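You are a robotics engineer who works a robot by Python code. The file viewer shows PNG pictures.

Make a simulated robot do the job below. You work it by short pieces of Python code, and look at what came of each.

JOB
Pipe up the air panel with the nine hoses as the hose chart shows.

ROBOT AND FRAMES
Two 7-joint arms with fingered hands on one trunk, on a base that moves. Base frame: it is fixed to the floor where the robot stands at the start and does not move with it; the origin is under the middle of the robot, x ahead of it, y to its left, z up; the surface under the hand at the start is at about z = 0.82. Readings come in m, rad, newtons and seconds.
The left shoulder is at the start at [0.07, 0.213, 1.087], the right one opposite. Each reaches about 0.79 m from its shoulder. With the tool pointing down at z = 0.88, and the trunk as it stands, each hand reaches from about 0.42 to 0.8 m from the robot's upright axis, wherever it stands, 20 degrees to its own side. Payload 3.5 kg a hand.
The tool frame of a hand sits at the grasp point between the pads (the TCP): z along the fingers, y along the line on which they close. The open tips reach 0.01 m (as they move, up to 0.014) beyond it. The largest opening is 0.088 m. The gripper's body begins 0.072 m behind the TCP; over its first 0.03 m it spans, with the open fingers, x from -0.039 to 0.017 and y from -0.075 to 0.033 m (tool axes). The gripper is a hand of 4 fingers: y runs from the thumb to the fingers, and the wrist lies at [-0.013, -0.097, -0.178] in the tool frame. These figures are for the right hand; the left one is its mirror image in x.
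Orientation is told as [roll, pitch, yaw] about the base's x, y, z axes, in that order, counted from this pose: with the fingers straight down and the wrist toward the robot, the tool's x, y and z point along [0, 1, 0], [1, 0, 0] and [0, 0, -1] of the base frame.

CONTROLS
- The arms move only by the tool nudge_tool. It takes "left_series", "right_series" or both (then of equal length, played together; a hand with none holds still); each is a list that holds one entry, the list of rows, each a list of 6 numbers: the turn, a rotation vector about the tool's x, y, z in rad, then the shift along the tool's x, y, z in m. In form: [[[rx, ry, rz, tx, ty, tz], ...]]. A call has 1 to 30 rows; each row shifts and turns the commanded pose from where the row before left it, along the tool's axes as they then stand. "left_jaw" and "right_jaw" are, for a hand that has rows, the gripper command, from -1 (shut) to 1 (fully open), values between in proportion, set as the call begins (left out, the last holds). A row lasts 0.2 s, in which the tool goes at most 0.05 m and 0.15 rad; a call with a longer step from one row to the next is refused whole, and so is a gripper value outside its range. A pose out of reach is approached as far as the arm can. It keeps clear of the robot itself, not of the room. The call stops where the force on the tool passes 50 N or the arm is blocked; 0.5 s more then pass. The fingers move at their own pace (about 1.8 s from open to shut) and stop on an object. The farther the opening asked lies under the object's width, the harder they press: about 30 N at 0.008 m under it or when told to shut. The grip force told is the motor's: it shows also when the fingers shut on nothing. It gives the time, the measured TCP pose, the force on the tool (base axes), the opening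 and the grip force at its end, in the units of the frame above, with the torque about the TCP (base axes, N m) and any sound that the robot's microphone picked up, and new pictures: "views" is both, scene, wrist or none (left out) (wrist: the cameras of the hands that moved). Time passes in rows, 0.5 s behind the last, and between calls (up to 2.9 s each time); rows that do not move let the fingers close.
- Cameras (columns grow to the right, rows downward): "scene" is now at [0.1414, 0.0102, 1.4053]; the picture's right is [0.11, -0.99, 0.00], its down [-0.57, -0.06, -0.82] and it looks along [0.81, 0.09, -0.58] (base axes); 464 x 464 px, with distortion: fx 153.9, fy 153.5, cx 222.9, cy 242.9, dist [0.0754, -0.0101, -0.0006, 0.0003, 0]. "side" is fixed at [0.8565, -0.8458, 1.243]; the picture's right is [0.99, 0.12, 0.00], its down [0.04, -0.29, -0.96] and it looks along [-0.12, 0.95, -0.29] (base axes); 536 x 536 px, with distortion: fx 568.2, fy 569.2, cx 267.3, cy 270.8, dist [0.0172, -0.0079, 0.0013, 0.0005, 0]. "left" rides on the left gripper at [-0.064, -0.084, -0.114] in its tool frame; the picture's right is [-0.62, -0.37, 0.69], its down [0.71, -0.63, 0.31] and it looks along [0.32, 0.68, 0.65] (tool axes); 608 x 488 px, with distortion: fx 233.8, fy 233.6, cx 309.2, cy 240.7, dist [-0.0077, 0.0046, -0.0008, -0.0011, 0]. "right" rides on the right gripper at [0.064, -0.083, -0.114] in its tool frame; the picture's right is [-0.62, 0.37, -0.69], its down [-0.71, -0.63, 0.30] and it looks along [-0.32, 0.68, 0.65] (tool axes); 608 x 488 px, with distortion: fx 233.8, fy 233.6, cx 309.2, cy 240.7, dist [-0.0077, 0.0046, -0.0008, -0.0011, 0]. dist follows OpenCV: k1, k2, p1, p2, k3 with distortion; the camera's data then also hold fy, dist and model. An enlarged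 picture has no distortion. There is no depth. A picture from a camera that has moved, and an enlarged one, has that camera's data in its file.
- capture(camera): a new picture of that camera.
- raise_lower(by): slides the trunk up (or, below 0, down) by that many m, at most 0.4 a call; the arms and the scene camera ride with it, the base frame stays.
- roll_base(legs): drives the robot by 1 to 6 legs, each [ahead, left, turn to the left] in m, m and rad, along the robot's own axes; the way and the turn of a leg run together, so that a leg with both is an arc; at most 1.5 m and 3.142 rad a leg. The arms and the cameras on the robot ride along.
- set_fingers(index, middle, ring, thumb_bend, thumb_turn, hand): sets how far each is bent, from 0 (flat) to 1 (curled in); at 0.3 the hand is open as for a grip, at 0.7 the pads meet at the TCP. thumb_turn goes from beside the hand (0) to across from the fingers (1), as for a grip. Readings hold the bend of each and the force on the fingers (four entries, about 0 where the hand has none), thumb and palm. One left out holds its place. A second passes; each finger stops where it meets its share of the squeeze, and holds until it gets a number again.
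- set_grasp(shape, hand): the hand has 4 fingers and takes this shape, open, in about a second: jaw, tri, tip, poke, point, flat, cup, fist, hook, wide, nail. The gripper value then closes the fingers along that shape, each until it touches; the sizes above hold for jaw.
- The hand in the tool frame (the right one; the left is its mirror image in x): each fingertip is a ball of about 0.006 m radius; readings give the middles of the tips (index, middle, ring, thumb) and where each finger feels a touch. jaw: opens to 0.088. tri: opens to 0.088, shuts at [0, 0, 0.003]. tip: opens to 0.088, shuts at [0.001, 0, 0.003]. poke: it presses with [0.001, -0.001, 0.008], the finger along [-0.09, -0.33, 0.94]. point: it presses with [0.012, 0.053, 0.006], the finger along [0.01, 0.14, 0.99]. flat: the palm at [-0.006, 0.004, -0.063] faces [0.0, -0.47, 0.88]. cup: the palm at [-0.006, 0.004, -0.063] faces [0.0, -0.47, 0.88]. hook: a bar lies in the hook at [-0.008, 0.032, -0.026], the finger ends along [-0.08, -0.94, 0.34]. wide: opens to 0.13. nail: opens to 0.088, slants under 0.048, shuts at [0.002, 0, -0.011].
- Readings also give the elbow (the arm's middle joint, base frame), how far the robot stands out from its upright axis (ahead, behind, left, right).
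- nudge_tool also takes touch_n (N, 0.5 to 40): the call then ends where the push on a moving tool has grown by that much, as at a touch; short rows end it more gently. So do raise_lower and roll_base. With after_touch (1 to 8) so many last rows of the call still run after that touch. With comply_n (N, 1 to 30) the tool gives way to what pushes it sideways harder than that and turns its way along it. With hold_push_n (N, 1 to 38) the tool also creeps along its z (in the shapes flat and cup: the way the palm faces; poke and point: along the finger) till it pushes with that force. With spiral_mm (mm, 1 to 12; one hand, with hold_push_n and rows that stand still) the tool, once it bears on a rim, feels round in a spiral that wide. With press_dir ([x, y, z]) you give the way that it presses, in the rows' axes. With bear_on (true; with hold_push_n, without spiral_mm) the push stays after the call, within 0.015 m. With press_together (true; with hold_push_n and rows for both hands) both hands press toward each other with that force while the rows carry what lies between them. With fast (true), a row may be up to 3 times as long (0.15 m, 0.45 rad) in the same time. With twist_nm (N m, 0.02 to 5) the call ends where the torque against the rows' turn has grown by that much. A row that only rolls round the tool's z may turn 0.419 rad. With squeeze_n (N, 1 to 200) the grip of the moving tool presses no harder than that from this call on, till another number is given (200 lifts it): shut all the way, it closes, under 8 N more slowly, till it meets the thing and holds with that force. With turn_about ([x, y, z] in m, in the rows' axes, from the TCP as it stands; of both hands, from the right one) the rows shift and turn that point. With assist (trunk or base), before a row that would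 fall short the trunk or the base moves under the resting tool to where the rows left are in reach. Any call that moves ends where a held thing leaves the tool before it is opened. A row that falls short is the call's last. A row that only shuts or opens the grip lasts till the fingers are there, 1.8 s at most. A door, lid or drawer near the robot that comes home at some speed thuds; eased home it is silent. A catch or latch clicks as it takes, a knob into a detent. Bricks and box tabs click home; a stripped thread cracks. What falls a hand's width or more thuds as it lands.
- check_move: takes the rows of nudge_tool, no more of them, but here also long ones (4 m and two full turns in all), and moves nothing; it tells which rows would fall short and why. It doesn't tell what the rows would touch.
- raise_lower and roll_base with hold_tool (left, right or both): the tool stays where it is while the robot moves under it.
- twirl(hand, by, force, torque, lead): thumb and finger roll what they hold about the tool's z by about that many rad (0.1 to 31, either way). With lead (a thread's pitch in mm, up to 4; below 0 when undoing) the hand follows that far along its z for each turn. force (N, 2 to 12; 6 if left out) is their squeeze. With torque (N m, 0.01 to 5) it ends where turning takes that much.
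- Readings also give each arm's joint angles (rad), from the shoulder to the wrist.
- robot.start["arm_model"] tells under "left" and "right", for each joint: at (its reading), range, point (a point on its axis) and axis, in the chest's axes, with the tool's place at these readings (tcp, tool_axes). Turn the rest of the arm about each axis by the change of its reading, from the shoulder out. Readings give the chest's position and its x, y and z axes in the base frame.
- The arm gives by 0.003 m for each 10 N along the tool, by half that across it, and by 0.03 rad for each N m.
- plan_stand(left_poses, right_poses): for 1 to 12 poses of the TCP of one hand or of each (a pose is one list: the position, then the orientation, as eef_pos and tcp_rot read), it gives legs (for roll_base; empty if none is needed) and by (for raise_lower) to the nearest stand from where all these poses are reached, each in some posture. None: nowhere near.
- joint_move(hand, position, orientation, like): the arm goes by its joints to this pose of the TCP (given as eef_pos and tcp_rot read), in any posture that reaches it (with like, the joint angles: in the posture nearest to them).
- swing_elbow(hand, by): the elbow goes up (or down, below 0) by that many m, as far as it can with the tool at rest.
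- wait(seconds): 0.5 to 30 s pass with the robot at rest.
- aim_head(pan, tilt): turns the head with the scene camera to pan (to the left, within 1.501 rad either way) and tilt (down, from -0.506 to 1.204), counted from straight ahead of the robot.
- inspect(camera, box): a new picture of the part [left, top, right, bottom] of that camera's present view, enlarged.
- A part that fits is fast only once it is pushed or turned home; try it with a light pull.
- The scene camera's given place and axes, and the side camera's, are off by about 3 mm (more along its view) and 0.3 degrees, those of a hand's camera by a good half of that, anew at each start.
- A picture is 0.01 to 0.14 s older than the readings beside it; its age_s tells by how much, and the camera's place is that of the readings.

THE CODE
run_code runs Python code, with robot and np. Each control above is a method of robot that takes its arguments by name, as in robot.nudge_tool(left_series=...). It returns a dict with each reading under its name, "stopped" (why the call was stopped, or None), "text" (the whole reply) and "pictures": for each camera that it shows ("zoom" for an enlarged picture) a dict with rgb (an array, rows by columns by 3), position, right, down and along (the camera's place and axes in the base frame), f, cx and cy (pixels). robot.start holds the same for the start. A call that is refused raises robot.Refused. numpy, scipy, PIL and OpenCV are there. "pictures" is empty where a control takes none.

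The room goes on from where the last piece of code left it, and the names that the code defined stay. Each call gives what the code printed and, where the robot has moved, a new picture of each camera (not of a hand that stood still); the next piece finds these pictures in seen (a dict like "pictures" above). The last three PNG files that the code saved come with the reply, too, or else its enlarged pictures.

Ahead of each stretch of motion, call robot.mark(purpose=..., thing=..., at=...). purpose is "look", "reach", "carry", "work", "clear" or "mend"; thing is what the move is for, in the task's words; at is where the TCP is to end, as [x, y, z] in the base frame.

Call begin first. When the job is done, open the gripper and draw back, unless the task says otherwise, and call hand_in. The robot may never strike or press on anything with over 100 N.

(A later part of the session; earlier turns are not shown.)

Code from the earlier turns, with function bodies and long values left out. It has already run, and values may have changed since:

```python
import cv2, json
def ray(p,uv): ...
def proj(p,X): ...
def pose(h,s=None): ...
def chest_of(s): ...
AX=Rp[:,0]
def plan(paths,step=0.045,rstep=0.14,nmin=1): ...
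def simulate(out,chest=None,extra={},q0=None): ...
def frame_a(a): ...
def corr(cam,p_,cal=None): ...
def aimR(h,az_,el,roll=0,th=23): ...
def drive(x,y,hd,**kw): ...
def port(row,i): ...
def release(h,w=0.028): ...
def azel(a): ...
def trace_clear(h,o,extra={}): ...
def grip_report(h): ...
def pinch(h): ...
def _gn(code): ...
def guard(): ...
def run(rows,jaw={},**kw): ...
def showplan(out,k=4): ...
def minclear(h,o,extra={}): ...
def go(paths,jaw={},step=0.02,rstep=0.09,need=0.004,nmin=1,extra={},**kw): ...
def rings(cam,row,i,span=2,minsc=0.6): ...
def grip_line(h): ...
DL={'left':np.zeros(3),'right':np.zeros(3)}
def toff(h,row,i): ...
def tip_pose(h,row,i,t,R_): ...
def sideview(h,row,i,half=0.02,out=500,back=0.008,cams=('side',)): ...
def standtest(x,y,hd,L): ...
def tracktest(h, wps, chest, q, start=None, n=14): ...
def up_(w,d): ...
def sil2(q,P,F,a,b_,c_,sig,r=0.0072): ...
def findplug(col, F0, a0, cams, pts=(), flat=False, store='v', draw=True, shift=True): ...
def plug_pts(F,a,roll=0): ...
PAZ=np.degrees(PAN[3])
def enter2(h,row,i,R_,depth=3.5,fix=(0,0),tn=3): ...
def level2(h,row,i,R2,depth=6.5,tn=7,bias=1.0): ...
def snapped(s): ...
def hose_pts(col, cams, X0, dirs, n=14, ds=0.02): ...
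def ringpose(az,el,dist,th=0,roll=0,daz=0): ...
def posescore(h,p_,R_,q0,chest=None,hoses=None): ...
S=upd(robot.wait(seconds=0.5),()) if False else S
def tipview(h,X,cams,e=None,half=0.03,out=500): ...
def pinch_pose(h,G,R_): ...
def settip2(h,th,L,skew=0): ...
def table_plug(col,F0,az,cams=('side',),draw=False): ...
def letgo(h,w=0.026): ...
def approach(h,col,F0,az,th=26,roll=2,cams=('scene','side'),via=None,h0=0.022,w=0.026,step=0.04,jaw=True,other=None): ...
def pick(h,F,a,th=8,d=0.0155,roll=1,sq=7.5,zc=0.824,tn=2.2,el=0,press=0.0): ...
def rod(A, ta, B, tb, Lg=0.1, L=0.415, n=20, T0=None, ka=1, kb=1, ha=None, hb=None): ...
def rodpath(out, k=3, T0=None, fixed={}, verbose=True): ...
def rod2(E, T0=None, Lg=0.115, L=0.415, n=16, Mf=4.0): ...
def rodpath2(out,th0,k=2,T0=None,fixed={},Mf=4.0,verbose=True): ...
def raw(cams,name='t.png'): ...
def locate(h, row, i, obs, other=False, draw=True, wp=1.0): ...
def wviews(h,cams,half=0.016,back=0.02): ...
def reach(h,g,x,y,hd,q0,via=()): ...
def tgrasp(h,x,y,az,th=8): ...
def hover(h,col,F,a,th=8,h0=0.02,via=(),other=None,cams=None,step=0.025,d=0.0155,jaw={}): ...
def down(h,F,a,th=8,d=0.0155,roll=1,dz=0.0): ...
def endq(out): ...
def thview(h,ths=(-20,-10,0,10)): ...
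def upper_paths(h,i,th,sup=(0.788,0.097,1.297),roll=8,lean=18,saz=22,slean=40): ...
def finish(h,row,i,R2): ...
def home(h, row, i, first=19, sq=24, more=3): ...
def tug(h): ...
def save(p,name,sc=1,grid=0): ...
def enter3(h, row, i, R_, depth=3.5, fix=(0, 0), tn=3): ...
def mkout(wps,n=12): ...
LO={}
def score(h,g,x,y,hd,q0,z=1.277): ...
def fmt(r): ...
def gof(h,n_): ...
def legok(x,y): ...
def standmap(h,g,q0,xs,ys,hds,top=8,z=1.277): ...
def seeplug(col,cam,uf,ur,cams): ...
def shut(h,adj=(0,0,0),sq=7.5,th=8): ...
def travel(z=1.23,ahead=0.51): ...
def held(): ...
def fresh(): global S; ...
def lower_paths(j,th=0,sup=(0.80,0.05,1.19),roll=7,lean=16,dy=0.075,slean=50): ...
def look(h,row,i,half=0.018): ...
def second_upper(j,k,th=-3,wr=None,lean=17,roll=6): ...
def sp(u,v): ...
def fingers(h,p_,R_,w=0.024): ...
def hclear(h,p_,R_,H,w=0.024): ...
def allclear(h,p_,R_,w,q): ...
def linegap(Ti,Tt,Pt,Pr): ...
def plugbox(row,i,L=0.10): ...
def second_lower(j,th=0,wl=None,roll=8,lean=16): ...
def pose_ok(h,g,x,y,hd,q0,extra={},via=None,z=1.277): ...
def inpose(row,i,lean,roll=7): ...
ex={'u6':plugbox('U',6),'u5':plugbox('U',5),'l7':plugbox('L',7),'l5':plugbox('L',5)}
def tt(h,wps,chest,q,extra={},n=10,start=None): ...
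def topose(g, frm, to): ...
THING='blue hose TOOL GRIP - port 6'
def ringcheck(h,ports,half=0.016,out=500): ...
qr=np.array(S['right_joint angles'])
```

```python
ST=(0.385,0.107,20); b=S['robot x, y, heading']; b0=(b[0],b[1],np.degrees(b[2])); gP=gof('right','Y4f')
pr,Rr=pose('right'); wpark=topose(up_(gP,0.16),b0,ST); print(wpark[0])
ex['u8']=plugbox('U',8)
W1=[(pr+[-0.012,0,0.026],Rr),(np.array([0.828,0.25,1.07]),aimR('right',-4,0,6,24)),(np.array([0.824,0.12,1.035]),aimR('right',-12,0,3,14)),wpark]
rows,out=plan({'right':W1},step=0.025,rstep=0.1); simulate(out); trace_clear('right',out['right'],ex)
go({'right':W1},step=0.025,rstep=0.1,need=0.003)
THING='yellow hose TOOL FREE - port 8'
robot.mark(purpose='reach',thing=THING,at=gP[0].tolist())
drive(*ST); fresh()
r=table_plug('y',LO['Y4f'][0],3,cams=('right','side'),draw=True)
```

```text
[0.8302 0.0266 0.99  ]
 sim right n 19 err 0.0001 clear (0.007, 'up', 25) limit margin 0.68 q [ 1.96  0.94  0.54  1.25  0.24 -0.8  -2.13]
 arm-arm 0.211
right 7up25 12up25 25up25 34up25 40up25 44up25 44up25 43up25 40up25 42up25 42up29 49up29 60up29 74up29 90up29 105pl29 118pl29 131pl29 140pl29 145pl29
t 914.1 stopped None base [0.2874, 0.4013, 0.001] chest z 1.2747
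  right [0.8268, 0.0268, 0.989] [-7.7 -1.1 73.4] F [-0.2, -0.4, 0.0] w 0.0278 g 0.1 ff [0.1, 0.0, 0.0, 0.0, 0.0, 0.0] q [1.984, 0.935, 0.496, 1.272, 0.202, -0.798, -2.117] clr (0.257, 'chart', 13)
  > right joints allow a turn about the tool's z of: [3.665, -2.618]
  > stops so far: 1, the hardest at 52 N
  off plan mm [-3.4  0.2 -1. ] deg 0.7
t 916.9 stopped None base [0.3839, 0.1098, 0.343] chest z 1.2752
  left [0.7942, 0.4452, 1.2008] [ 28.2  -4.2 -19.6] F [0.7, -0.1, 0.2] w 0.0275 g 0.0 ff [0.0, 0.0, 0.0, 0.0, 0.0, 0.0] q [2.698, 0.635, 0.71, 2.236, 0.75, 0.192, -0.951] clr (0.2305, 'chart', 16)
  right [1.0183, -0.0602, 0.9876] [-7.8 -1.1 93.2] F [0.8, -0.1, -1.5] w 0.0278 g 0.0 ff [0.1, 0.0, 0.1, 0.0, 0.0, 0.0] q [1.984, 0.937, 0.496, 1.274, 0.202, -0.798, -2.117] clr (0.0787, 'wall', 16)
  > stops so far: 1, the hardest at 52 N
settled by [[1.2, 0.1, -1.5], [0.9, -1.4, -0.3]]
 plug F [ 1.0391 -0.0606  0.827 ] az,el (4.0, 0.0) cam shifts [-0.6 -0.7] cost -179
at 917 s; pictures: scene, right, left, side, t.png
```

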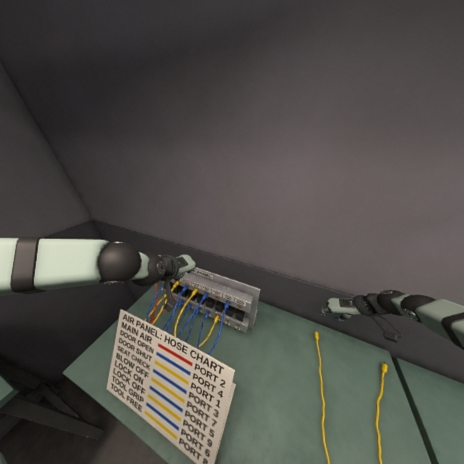

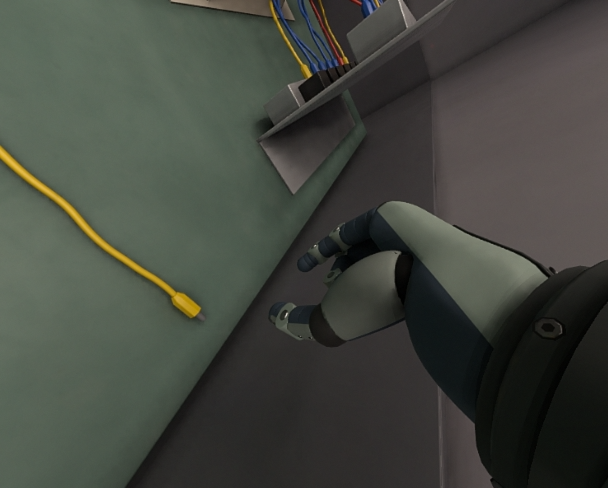

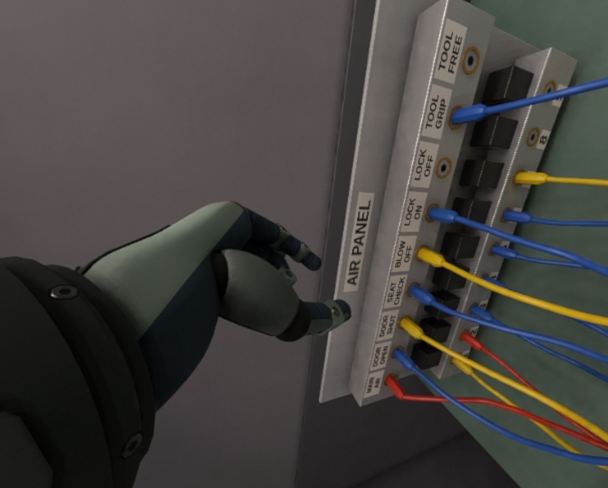

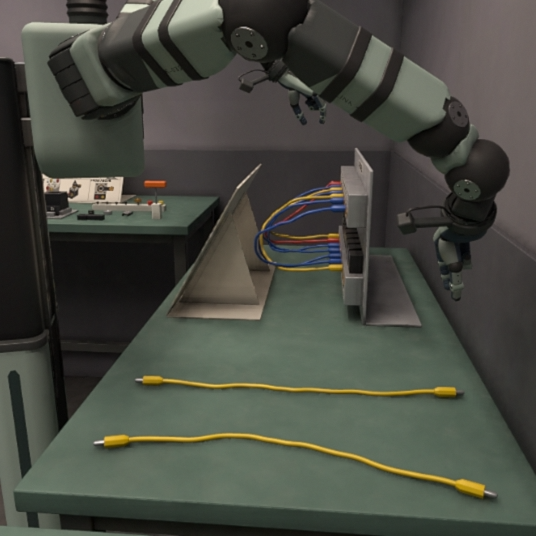

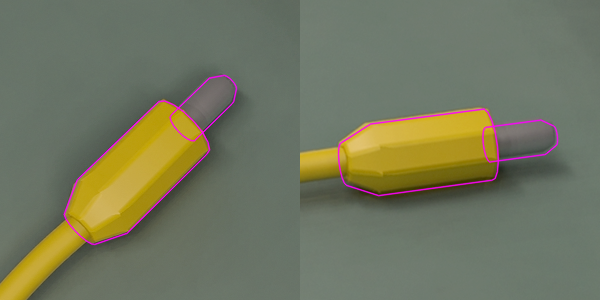

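```python
F,a=r; F2,a2=hover('right','y',F,a); print(((F2-F)*1000).round(1))
assert np.linalg.norm(F2-F)<0.0025 and abs(azel(a2)[0]-azel(a)[0])<4
F,a=F2,a2; down('right',F,a,d=0.0162)
```

```text
t 918.9 stopped None base [0.3839, 0.1098, 0.343] chest z 1.274
  right [1.0231, -0.0612, 0.8505] [-8.  -0.9 93.9] F [0.2, -0.1, -0.3] w 0.0278 g 0.1 ff [0.0, 0.0, 0.0, 0.1, 0.0, 0.0] q [1.428, 0.799, 0.672, 0.883, -0.098, -0.819, -2.072] clr (0.0752, 'wall', 16)
  > right joints allow a turn about the tool's z of: [3.142, -0.349]
  > stops so far: 1, the hardest at 52 N
  off plan mm [-0.1  0.6 -0.5] deg 0.2
 plug F [ 1.0388 -0.059   0.8267] az,el (5.7, -2.0) cam shifts [-0.1  0.3] cost -146
[-0.3  1.6 -0.3]
t 920.6 stopped None base [0.3839, 0.1098, 0.343] chest z 1.274
  right [1.0232, -0.0595, 0.8314] [-7.8 -1.1 95.6] F [0.0, -0.2, -0.5] w 0.0278 g 0.1 ff [0.0, 0.0, 0.0, 0.0, 0.1, 0.1] q [1.318, 0.745, 0.719, 0.745, -0.138, -0.883, -2.072] clr (0.0718, 'wall', 16)
  > right joints allow a turn about the tool's z of: [3.665, -0.175]
  > stops so far: 1, the hardest at 52 N
  off plan mm [0.9 1.2 1.2] deg 0.2
  tips z [0.828  0.8283] axis z 0.8273 fk-read [-3.9  0.   0.3]
at 921 s; pictures: scene, right, side, t.png
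```

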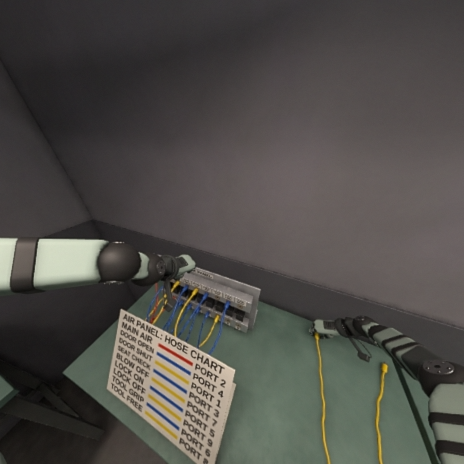

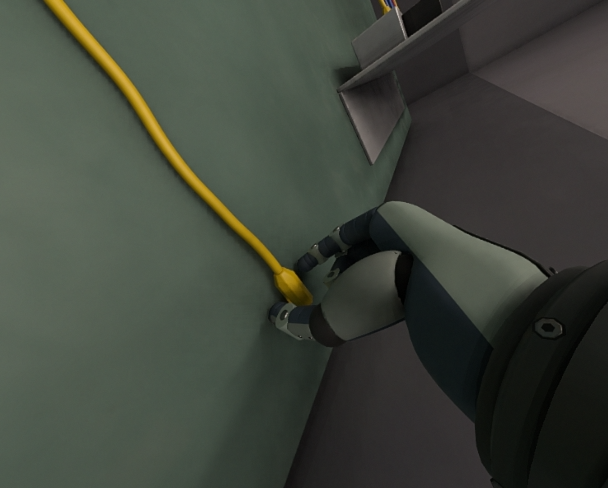

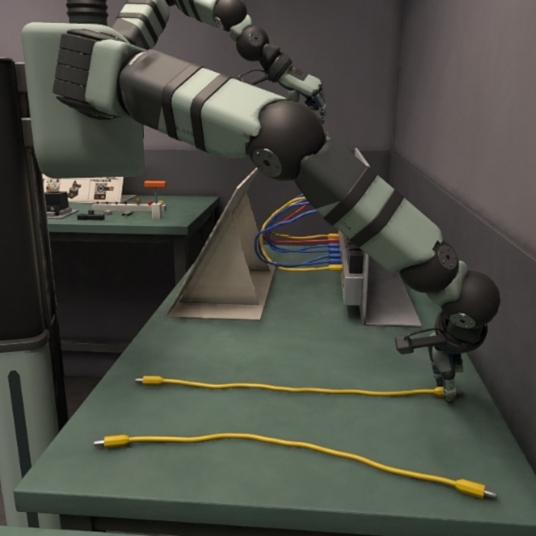

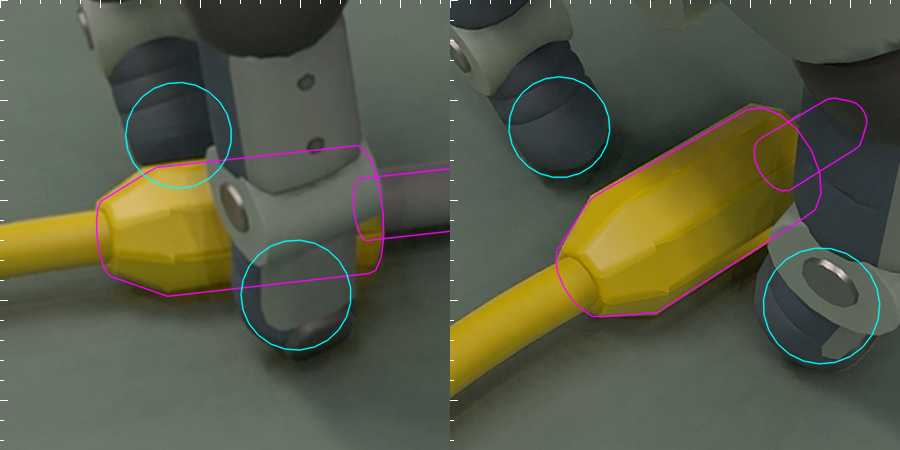

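```python
shut('right',adj=(0,-0.3,-0.7))
```

```text
t 923.2 stopped None base [0.3839, 0.1098, 0.343] chest z 1.274
  right [1.0217, -0.0598, 0.8313] [-7.7 -1.  96.1] F [-0.3, 0.9, -0.1] w 0.0111 g 7.8 ff [6.5, 0.0, 0.0, 0.0, 6.7, 0.1] q [1.312, 0.742, 0.721, 0.733, -0.141, -0.894, -2.073] clr (0.0711, 'wall', 16)
  > left_mean force: [0.0, -0.25, -0.05]
  > right_mean force: [0.15, 0.12, 0.07]
  > right_touch: [[0.0011, 0.0046, 0.002], -, -, [0.0007, -0.009, 0.0033]]
  > right joints allow a turn about the tool's z of: [3.665, -0.175]
  > stops so far: 1, the hardest at 52 N
 tips [[1.4, 8.1, 2.5], [-7.3, -1.8, -49.7], [-0.2, -12.9, 2.1]] touch [[1.1, 4.6, 2.0], None, [0.7, -9.0, 3.3]]
  tips z [0.8288 0.829 ]
at 923 s; pictures: scene, right, side, t.png
```

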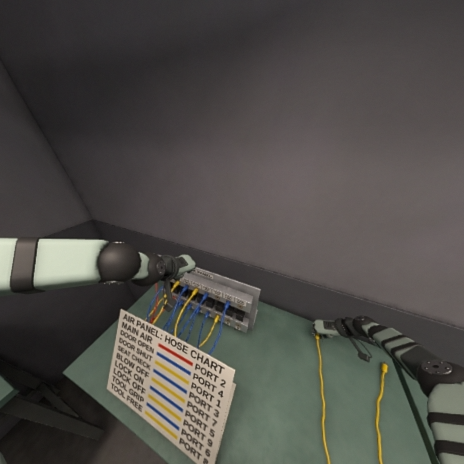

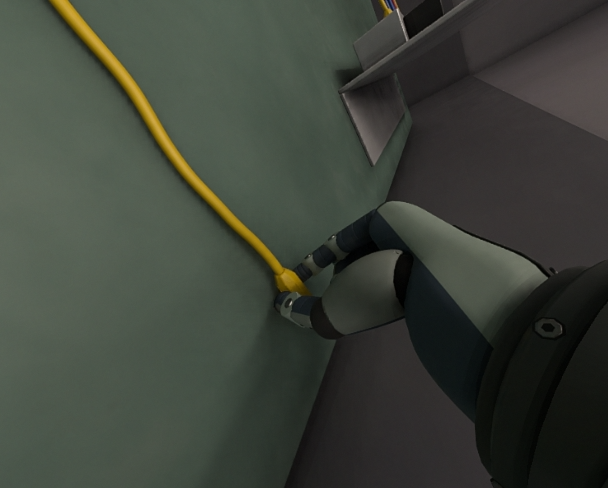

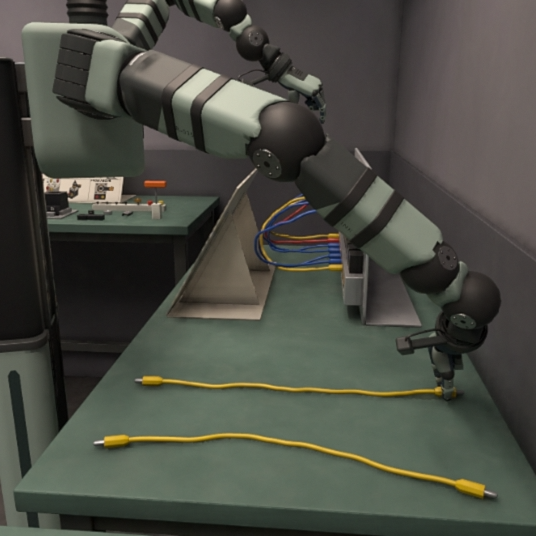

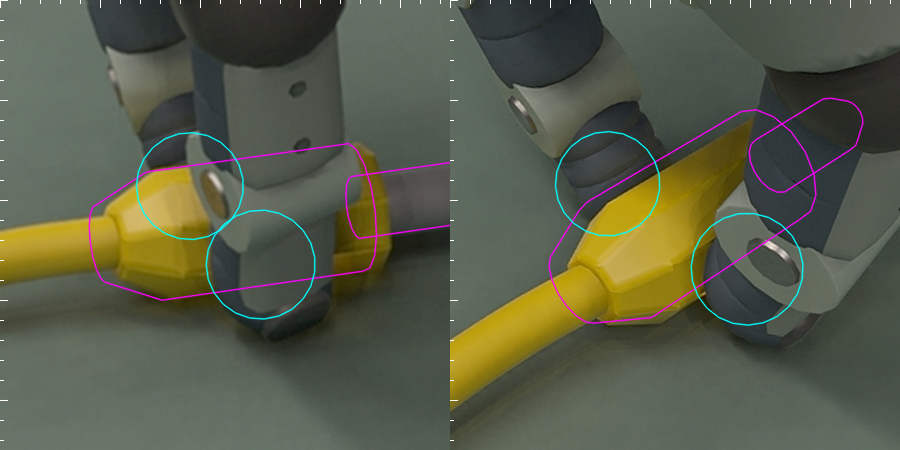

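```python
pr,Rr=pose('right'); B0=(0.29,0.30,0)
A0=(np.array([0.85,-0.10,1.292]),aimR('right',-15,0,6,55)); A1=topose(A0,ST,B0)
paths={'right':[(pr+[0,0,0.05],Rr),(np.array([1.028,-0.065,1.08]),aimR('right',5,0,4,38)),A1]}
robot.mark(purpose='carry',thing=THING,at=(port('L',8)-AX*0.035).tolist())
go(paths,step=0.028,rstep=0.09); grip_report('right')
assert S['right_width']>0.005 and S['right_touch'][0] is not None
drive(*B0); fresh(); grip_report('right')
save(thview('right',(-20,-10,0,10)),'a.png')
```

```text
t 927.6 stopped None base [0.3839, 0.1098, 0.343] chest z 1.2721
  right [1.0454, -0.0799, 1.2922] [-55.3  -6.   94.7] F [-0.5, -0.9, -1.1] w 0.0111 g 7.2 ff [6.7, 0.1, 0.0, 0.0, 6.7, 0.0] q [2.717, 1.381, 0.82, 1.677, 0.717, -0.386, -2.59] clr (0.1763, 'wall', 16)
  > right_touch: [[0.0008, 0.005, 0.002], -, -, [0.0005, -0.0091, 0.0027]]
  > right joints allow a turn about the tool's z of: [1.745, -2.094]
  > stops so far: 1, the hardest at 52 N
  off plan mm [-2.6 -2.6  0.2] deg 0.5
 tips [[1.4, 8.1, 2.5], [-7.3, -1.8, -49.7], [1.1, -12.8, 2.4]] touch [[0.8, 5.0, 2.0], None, [0.5, -9.1, 2.7]]
t 930.0 stopped None base [0.2903, 0.3005, 0.005] chest z 1.2717
  left [0.7884, 0.4805, 1.2008] [ 28.1  -4.4 -39. ] F [-0.3, 0.1, -0.6] w 0.0275 g 0.0 ff [0.1, 0.0, 0.1, 0.0, 0.0, 0.1] q [2.704, 0.635, 0.712, 2.231, 0.752, 0.182, -0.955] clr (0.2302, 'chart', 16)
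  right [0.8507, -0.0975, 1.2933] [-55.2  -6.1  75.6] F [-0.3, 0.2, 0.1] w 0.0106 g 8.1 ff [6.7, 0.0, 0.1, 0.0, 6.7, 0.1] q [2.716, 1.379, 0.819, 1.669, 0.716, -0.4, -2.595] clr (0.3533, 'chart', 0)
  > right_touch: [[0.0009, 0.0051, 0.0035], -, -, [0.0011, -0.0093, 0.0029]]
  > stops so far: 1, the hardest at 52 N
settled by [[1.0, -1.5, 0.2], [-1.0, -1.4, -3.0]]
 tips [[1.4, 8.1, 2.5], [-7.3, -1.8, -49.7], [1.1, -12.8, 2.4]] touch [[0.9, 5.1, 3.5], None, [1.1, -9.3, 2.9]]
at 931 s; pictures: scene, right, left, side, a.png
```

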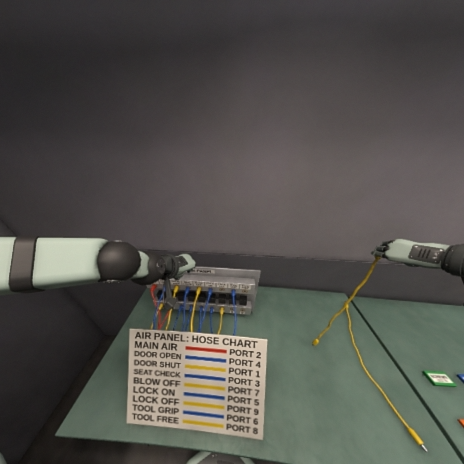

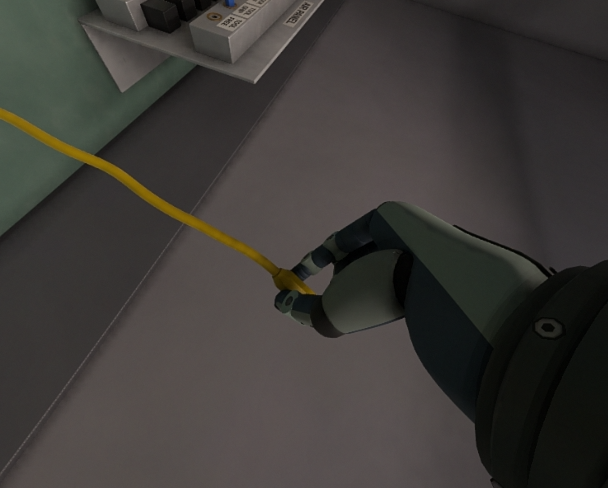

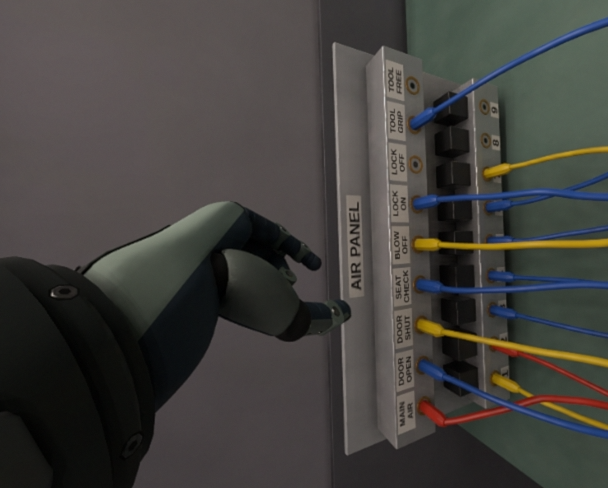

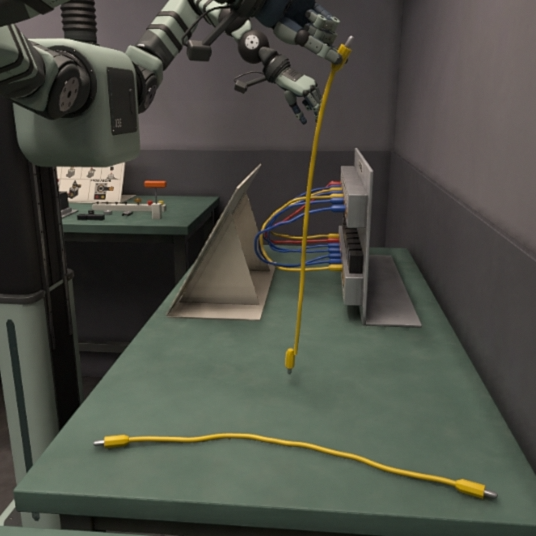

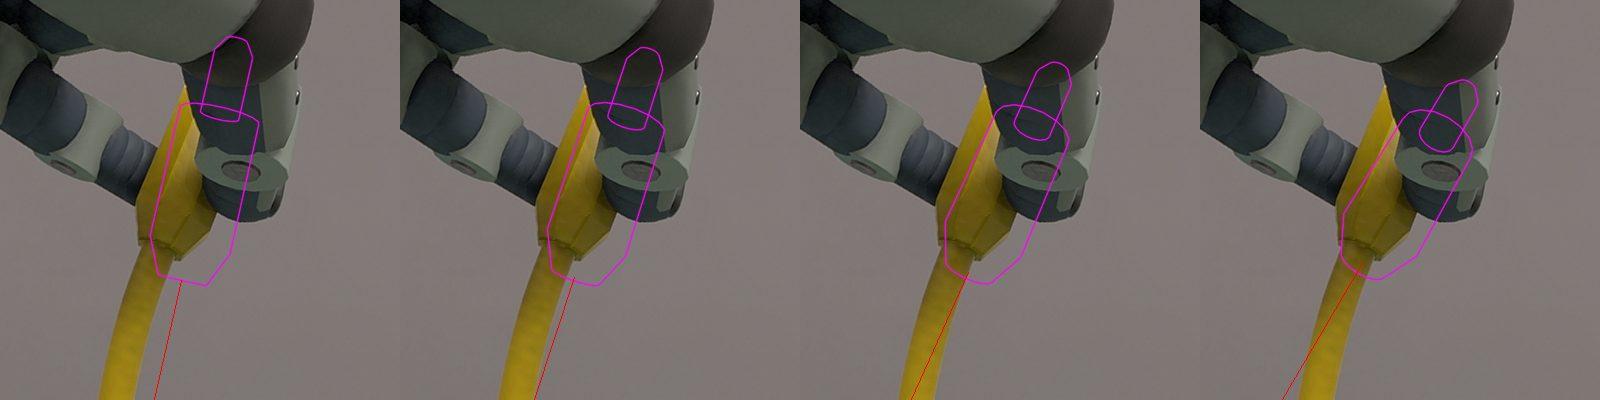

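```python
qs=corr('side',robot.capture(camera='side')['pictures']['side']); ql=corr('left',robot.capture(camera='left')['pictures']['left'])
zz=robot.inspect(camera='side',box=[240,170,360,290])['pictures']['zoom']; save(np.hstack([cv2.resize(zz['rgb'],(720,720))]),'t.png')
def curve3(qa,pa,qb,pb):
    pb=np.array(pb,float); t=np.linspace(0,len(pb)-1,400); B=np.c_[np.interp(t,range(len(pb)),pb[:,0]),np.interp(t,range(len(pb)),pb[:,1])]; out=[]
    for u in pa:
        o,v=ray(qa,u); s=np.linspace(0.08,0.6,600); X=o+s[:,None]*v; U=proj(qb,X); d=np.linalg.norm(U[:,None]-B[None],axis=2).min(1); k=d.argmin(); out.append(X[k]); print(X[k].round(3),'%.1f'%d[k])
    return np.array(out)
H8=curve3(ql,[(432,115),(470,92),(520,62),(570,35),(605,20)],qs,[(335,208),(315,210),(300,214),(285,221),(273,230),(262,241),(256,252)])
```

```text
[0.844 0.312 1.031] 0.1
[0.804 0.308 1.026] 0.1
[0.769 0.3   1.015] 0.1
[0.744 0.294 1.   ] 0.2
[0.73  0.292 0.99 ] 0.1
at 934 s; pictures: t.png
```

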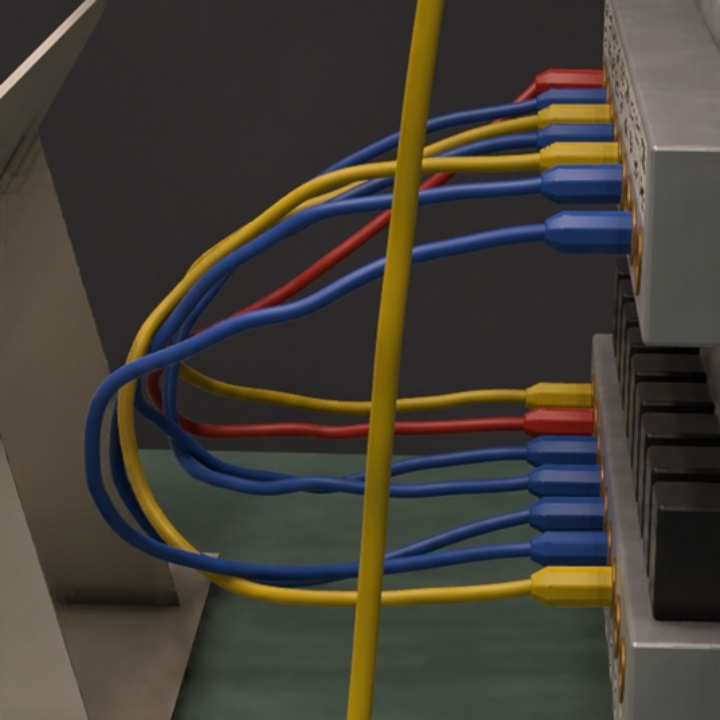

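```python
def hosebox(H,name,r=0.0035):
    d={}
    for k in range(len(H)-1):
        v=H[k+1]-H[k]; L=np.linalg.norm(v); a_,b_,c_=frame_a(v/L); d[name+str(k)]=((H[k]+H[k+1])/2,np.c_[a_,b_,c_],np.array([L/2,r,r]))
    return d
ex={'u8':plugbox('U',8,0.032),'l7':plugbox('L',7),'u6':plugbox('U',6),**hosebox(np.vstack([H8,[0.695,0.295,0.965]]),'h')}
settip2('right',2,0.032); RL=aimR('right',PAZ+2,0,9,16); gL8=tip_pose('right','L',8,(-8,0,0),RL); print(gL8[0])
W=[(np.array([0.84,0.02,1.275]),aimR('right',-10,0,7,52)),(np.array([0.832,0.14,1.195]),aimR('right',-3,0,8,43)),(np.array([0.826,0.21,1.08]),aimR('right',2,0,8,29)),(np.array([0.824,0.235,0.96]),aimR('right',2,0,9,20)),(np.array([0.824,0.272,0.90]),RL),gL8]
q=tt('right',W,chest_of(S),np.array(S['right_joint angles']),ex)
tt('right',[inpose('L',8,28,9)],chest_of(S),q,ex); tt('right',[inpose('L',8,24,12)],chest_of(S),q,ex)
rows,out=plan({'right':W},step=0.022,rstep=0.08); simulate(out); trace_clear('right',out['right'],ex)
```

```text
[0.8331 0.3128 0.8873]
   right [230pl28 x345u8_28 e0 m0.26] [133pl28 x213u8_32 e0 m0.37] [58up25 x87u8_32 e0 m0.50] [32up25 x31h1_28 e0 m0.66] [31up17 x23h1_24 e0 m0.83] [22up17 x16l7_28 e0 m0.70] [ 1.49  0.3   0.9   1.27  0.03 -0.3  -2.06]
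   right [6so25 x16l7_28 e0 m0.71] [ 1.47  0.32  0.88  1.3  -0.08 -0.15 -2.19]
   right [3so25 x17l7_28 e0 m0.71] [ 1.45  0.32  0.91  1.23 -0.08 -0.27 -2.15]
 sim right n 34 err 0.0001 clear (0.0221, 'up', 17) limit margin 0.26 q [ 1.49  0.3   0.9   1.27  0.03 -0.3  -2.06]
 arm-arm 0.203
right 278wa29 278wa29 280wa29 281wa29 272pl28 257pl28 244pl28 231pl28 218pl28 204pl28 190pl28 175pl28 161pl28 148pl28 136pl28 125pl29 114pl29 104pl29 92pl25 82pl25 74pl25 59up25 46up25 37up25 34up25 34up25 32h128 32up25 31h124 28h124 32h124 31up17 27up17 19l728 16l728
at 934 s; pictures: none, as the robot has not moved
```

```python
robot.mark(purpose='carry',thing=THING,at=gL8[0].tolist())
go({'right':W},step=0.022,rstep=0.08,extra=ex); grip_report('right'); look('right','L',8)
```

```text
t 938.5 stopped None base [0.2904, 0.3004, 0.005] chest z 1.2729
  right [0.8289, 0.1745, 1.1563] [-37.3  -8.2  88.9] F [-0.3, 0.9, -0.2] w 0.0096 g 7.2 ff [6.9, 0.1, 0.1, 0.1, 6.7, 0.1] q [2.255, 0.923, 0.848, 2.002, 0.267, -0.12, -2.096] clr (0.2176, 'chart', 16)
  > right_touch: [[0.0009, 0.0052, 0.0032], -, -, [0.0008, -0.008, 0.0038]]
  > right joints allow a turn about the tool's z of: [1.222, -1.92]
  > stops so far: 1, the hardest at 52 N
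t 942.3 stopped None base [0.2904, 0.3004, 0.005] chest z 1.2715
  right [0.8357, 0.3149, 0.8881] [-16.2  -8.8  93.7] F [-0.5, 0.5, -0.3] w 0.0095 g 7.8 ff [6.9, 0.0, 0.0, 0.0, 6.9, 0.1] q [1.504, 0.309, 0.887, 1.297, 0.024, -0.283, -2.049] clr (0.0392, 'up', 16)
  > right_touch: [[0.0001, 0.006, 0.0032], -, -, [0.0001, -0.0077, 0.003]]
  > right joints allow a turn about the tool's z of: [3.491, -1.92]
  > stops so far: 1, the hardest at 52 N
  off plan mm [2.6 2.1 0.8] deg 0.2
 tips [[1.0, 9.5, 2.9], [-7.3, -1.8, -49.7], [-1.1, -11.8, 1.4]] touch [[0.1, 6.0, 3.2], None, [0.1, -7.7, 3.0]]
at 942 s; pictures: scene, right, side, a.png, w.png
```

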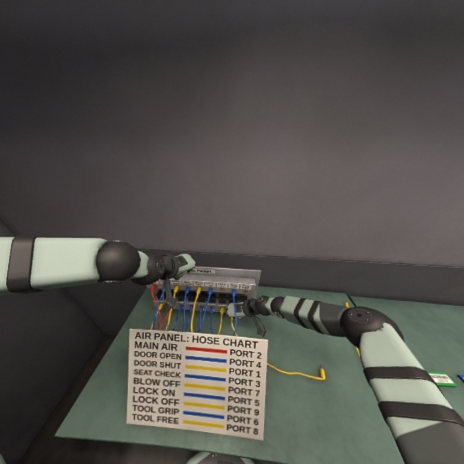

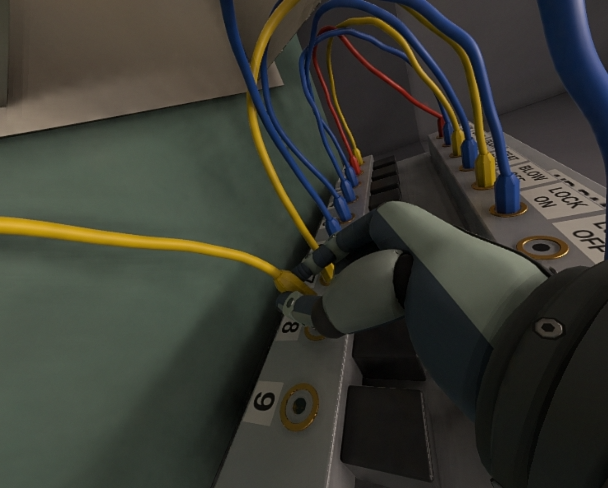

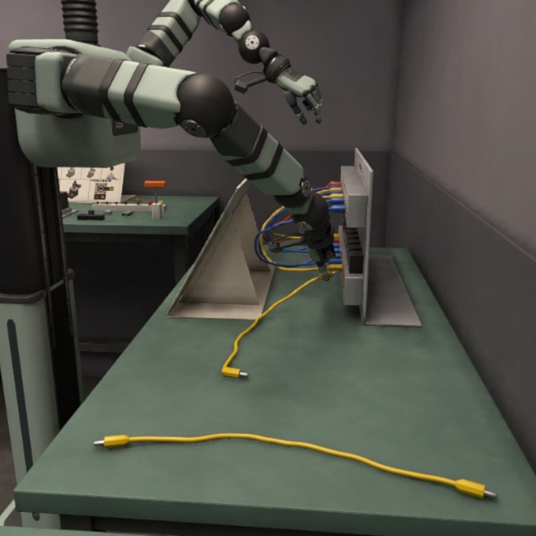

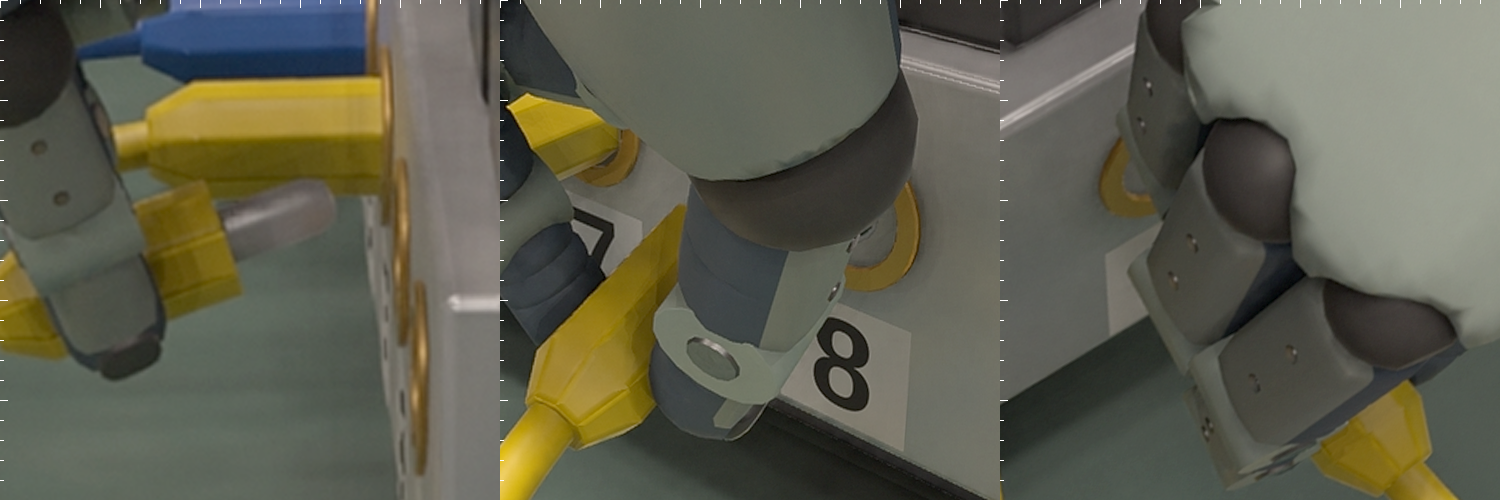

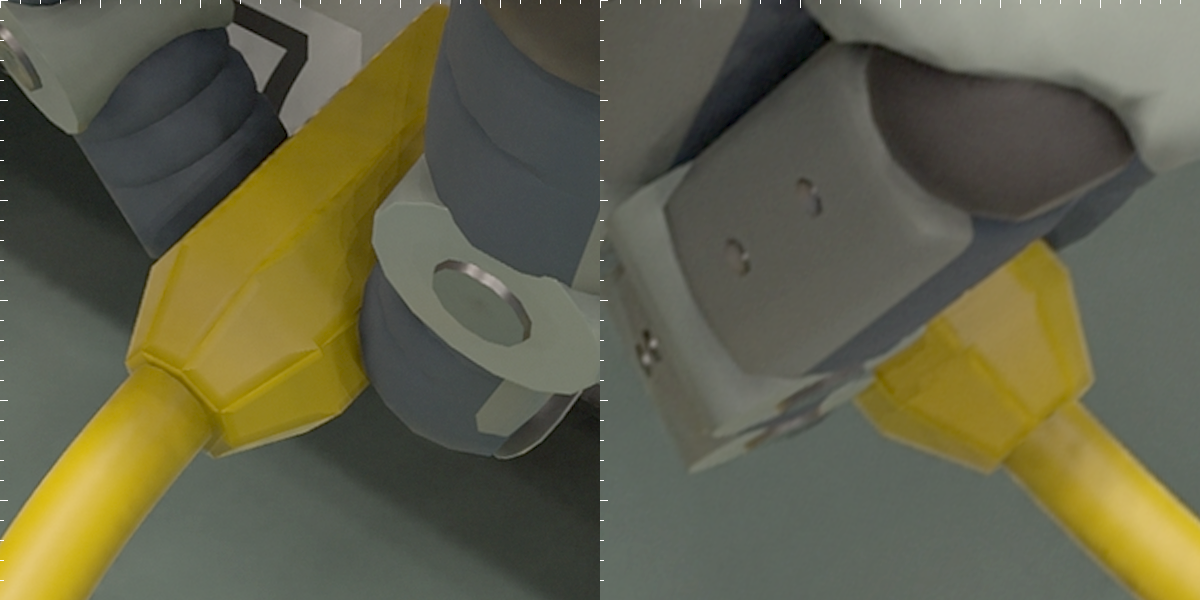

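```python
d=locate('right','L',8,[('side',(336,200),0.014),('side',(223,238),0),('side',((133,205),(203,181)),'dir'),('side',((55,358),(240,293)),'dir'),('w_right',(172,402),-0.0298),('w_right',((152,266),(435,8)),'dir'),('w_left',(440,428),-0.0298)],other=True)
z1=robot.inspect(camera='side',box=[200,330,270,400])['pictures']['zoom']; z2=robot.inspect(camera='scene',box=[285,345,340,400])['pictures']['zoom']
save(np.hstack([cv2.resize(z['rgb'],(600,600)) for z in (z1,z2)]),'a.png')
```

```text
rings right U7(-1.2,-1.4|0.81) L9(-0.4,-0.8|0.81)
 rings left U6(-1.6,0.6|0.66) U7(-1.8,-0.2|0.82) U8(-1.8,0.4|0.65) U9(-2.2,-0.4|0.80) L6(-1.6,0.6|0.63)
right F_tool [-16.    0.2   1.9] tip_tool [-29.9   1.3   1.4] theta -1.7  skew 4.8
  chi 1.9 hand offset [-0.6  0.1  1. ] grip centre behind front 16.1 tip sd [0.3 1.1 0.5]
tip to port (in, left, up) mm [-7.7  5.2  4.6] plug yaw 4.2 pitch 18.3
at 942 s; pictures: t.png, a.png
```

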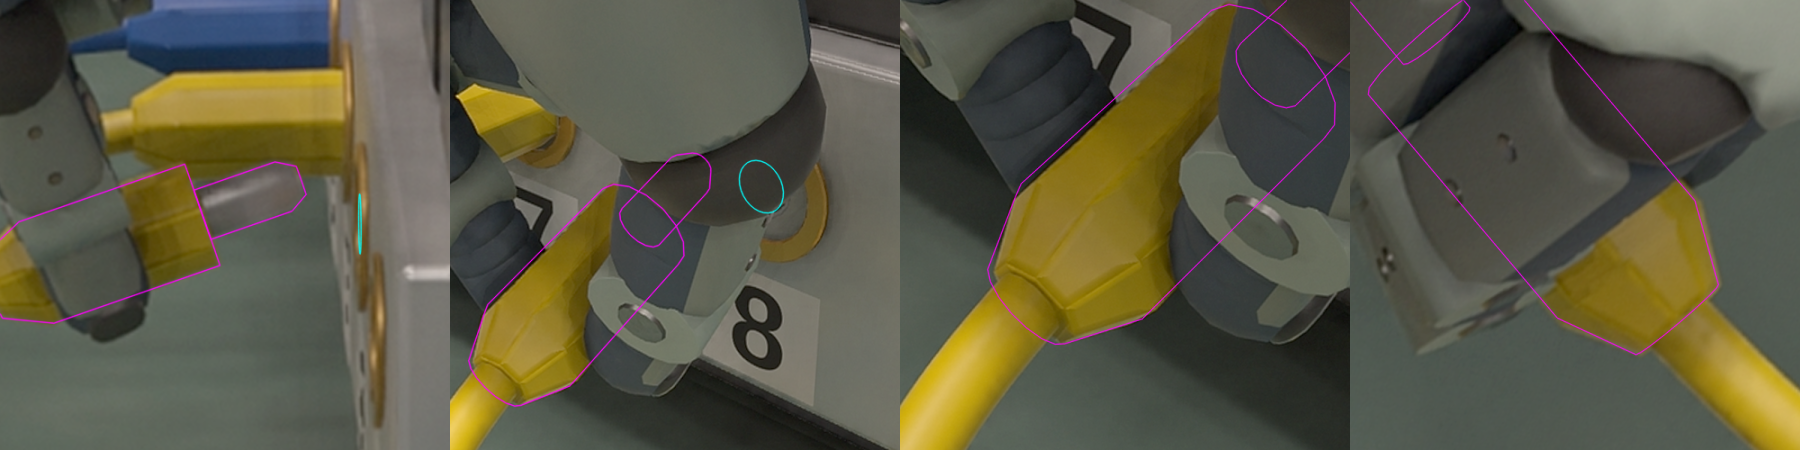

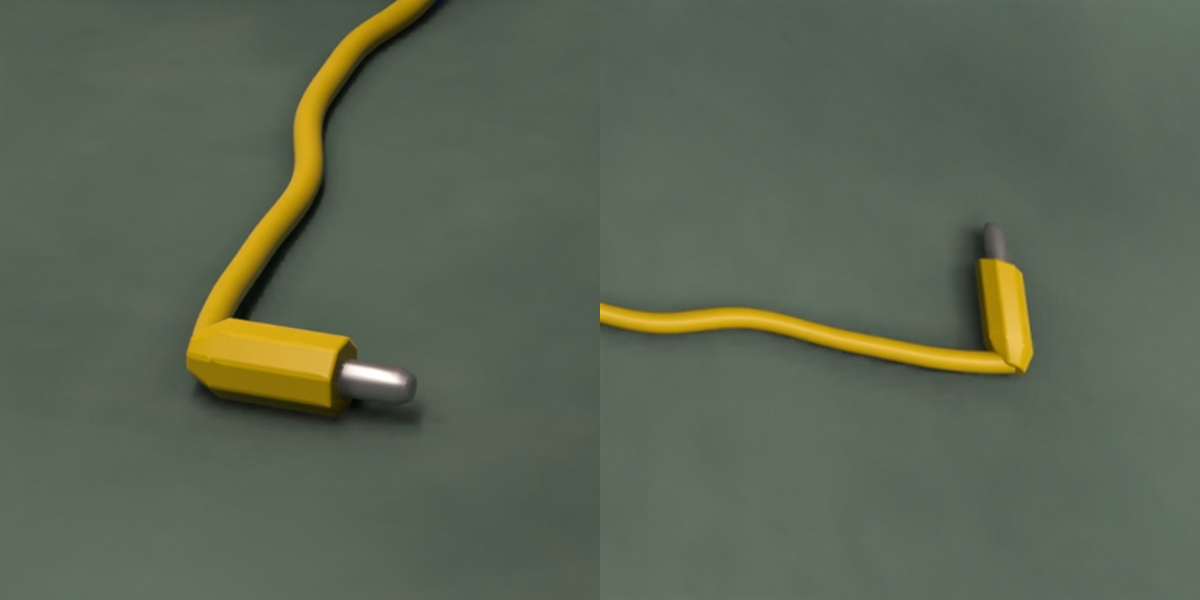

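```python
s=enter3('right','L',8,aimR('right',PAZ-0.5,0,8,18)); sideview('right','L',8,cams=('side','right'),back=0.012,half=0.025)
```

```text
tip to port (in, left, up) mm [-7.7  5.2  4.6] plug yaw 4.2 pitch 18.3
t 944.2 stopped None base [0.2904, 0.3004, 0.005] chest z 1.2715
  right [0.8453, 0.3125, 0.8832] [-17.9  -8.2  91.3] F [-0.9, 1.0, 0.0] w 0.0112 g 7.8 ff [6.9, 0.0, 0.1, 0.1, 6.8, 0.0] q [1.494, 0.305, 0.881, 1.285, 0.014, -0.225, -2.046] clr (0.0396, 'up', 16)
  > right_touch: [[0.0018, 0.0046, 0.0033], -, -, [0.001, -0.0078, 0.0023]]
  > right joints allow a turn about the tool's z of: [3.316, -1.571]
  > stops so far: 1, the hardest at 52 N
tip to port (in, left, up) mm [3.  0.4 0.4] plug yaw 1.8 pitch 20.0
 tips [[1.0, 9.5, 2.9], [-7.3, -1.8, -49.7], [0.8, -13.2, 1.6]] touch [[1.8, 4.6, 3.3], None, [1.0, -7.8, 2.3]]
at 944 s; pictures: scene, right, side, t.png
```

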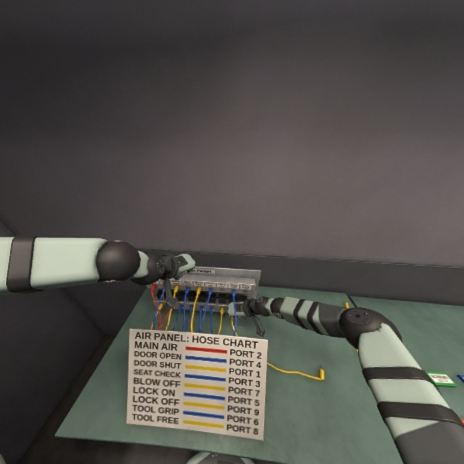

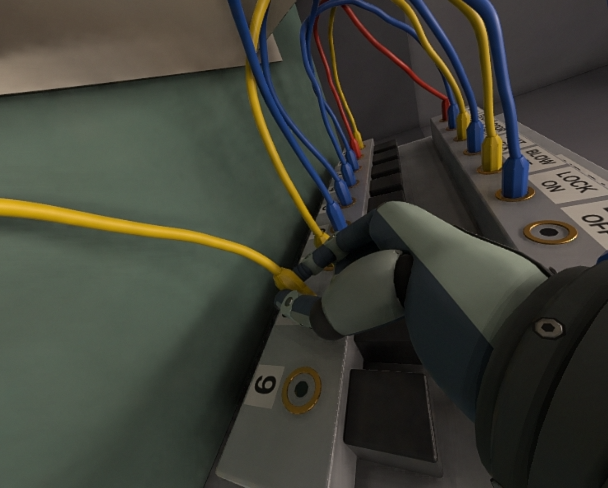

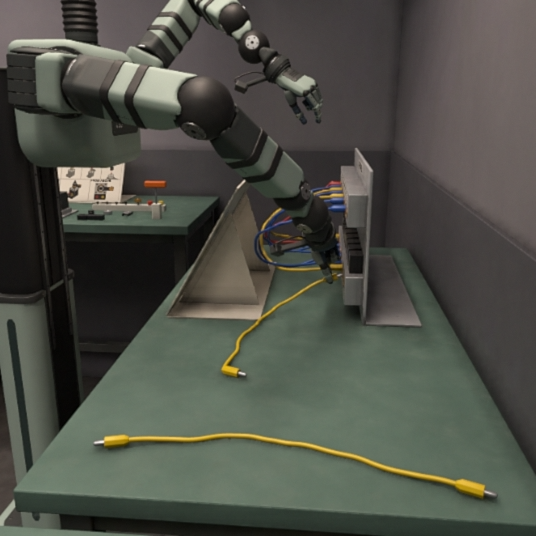

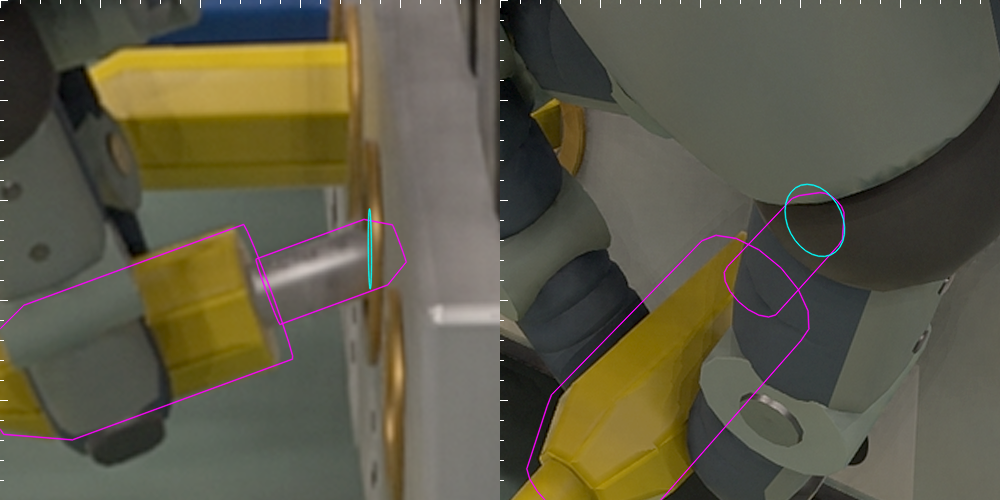

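```python
DL['right']=DL['right']-AX*0.0005
ok=finish('right','L',8,aimR('right',PAZ+2.5,0,7,28))
```

```text
t 945.8 stopped None base [0.2903, 0.3004, 0.005] chest z 1.2715
  right [0.8464, 0.3105, 0.8941] [-27.9  -6.8  93.9] F [-2.3, 0.3, -1.0] w 0.0111 g 7.0 ff [6.7, 0.0, 0.1, 0.0, 6.5, 0.0] q [1.525, 0.337, 0.84, 1.41, -0.068, -0.054, -2.173] clr (0.0602, 'up', 16)
  > right_touch: [[0.0, 0.0063, 0.0029], -, -, [0.0019, -0.0077, 0.0017]]
  > right joints allow a turn about the tool's z of: [3.491, -1.745]
  > stops so far: 1, the hardest at 52 N
tip to port (in, left, up) mm [ 5.9 -2.6  0.6] plug yaw -0.0 pitch -0.0
t 948.9 stopped None base [0.2903, 0.3004, 0.005] chest z 1.2717
  right [0.859, 0.3105, 0.895] [-27.4  -6.9  94.6] F [-11.3, 1.2, -0.9] w 0.0082 g 24.1 ff [24.3, 0.0, 0.0, 0.1, 22.9, 0.0] q [1.513, 0.307, 0.841, 1.321, -0.07, -0.127, -2.157] clr (0.0458, 'up', 16)
  > right_touch: [[0.0006, 0.0063, 0.0024], -, -, [0.0031, -0.0067, 0.0016]]
  > right joints allow a turn about the tool's z of: [3.316, -1.745]
  > heard: snap
  > stops so far: 1, the hardest at 52 N
 tips [[1.0, 9.5, 2.9], [-7.3, -1.8, -49.7], [3.7, -11.1, 0.9]] touch [[0.6, 6.3, 2.4], None, [3.1, -6.7, 1.6]]
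SNAP
at 949 s; pictures: scene, right, side, t.png
```

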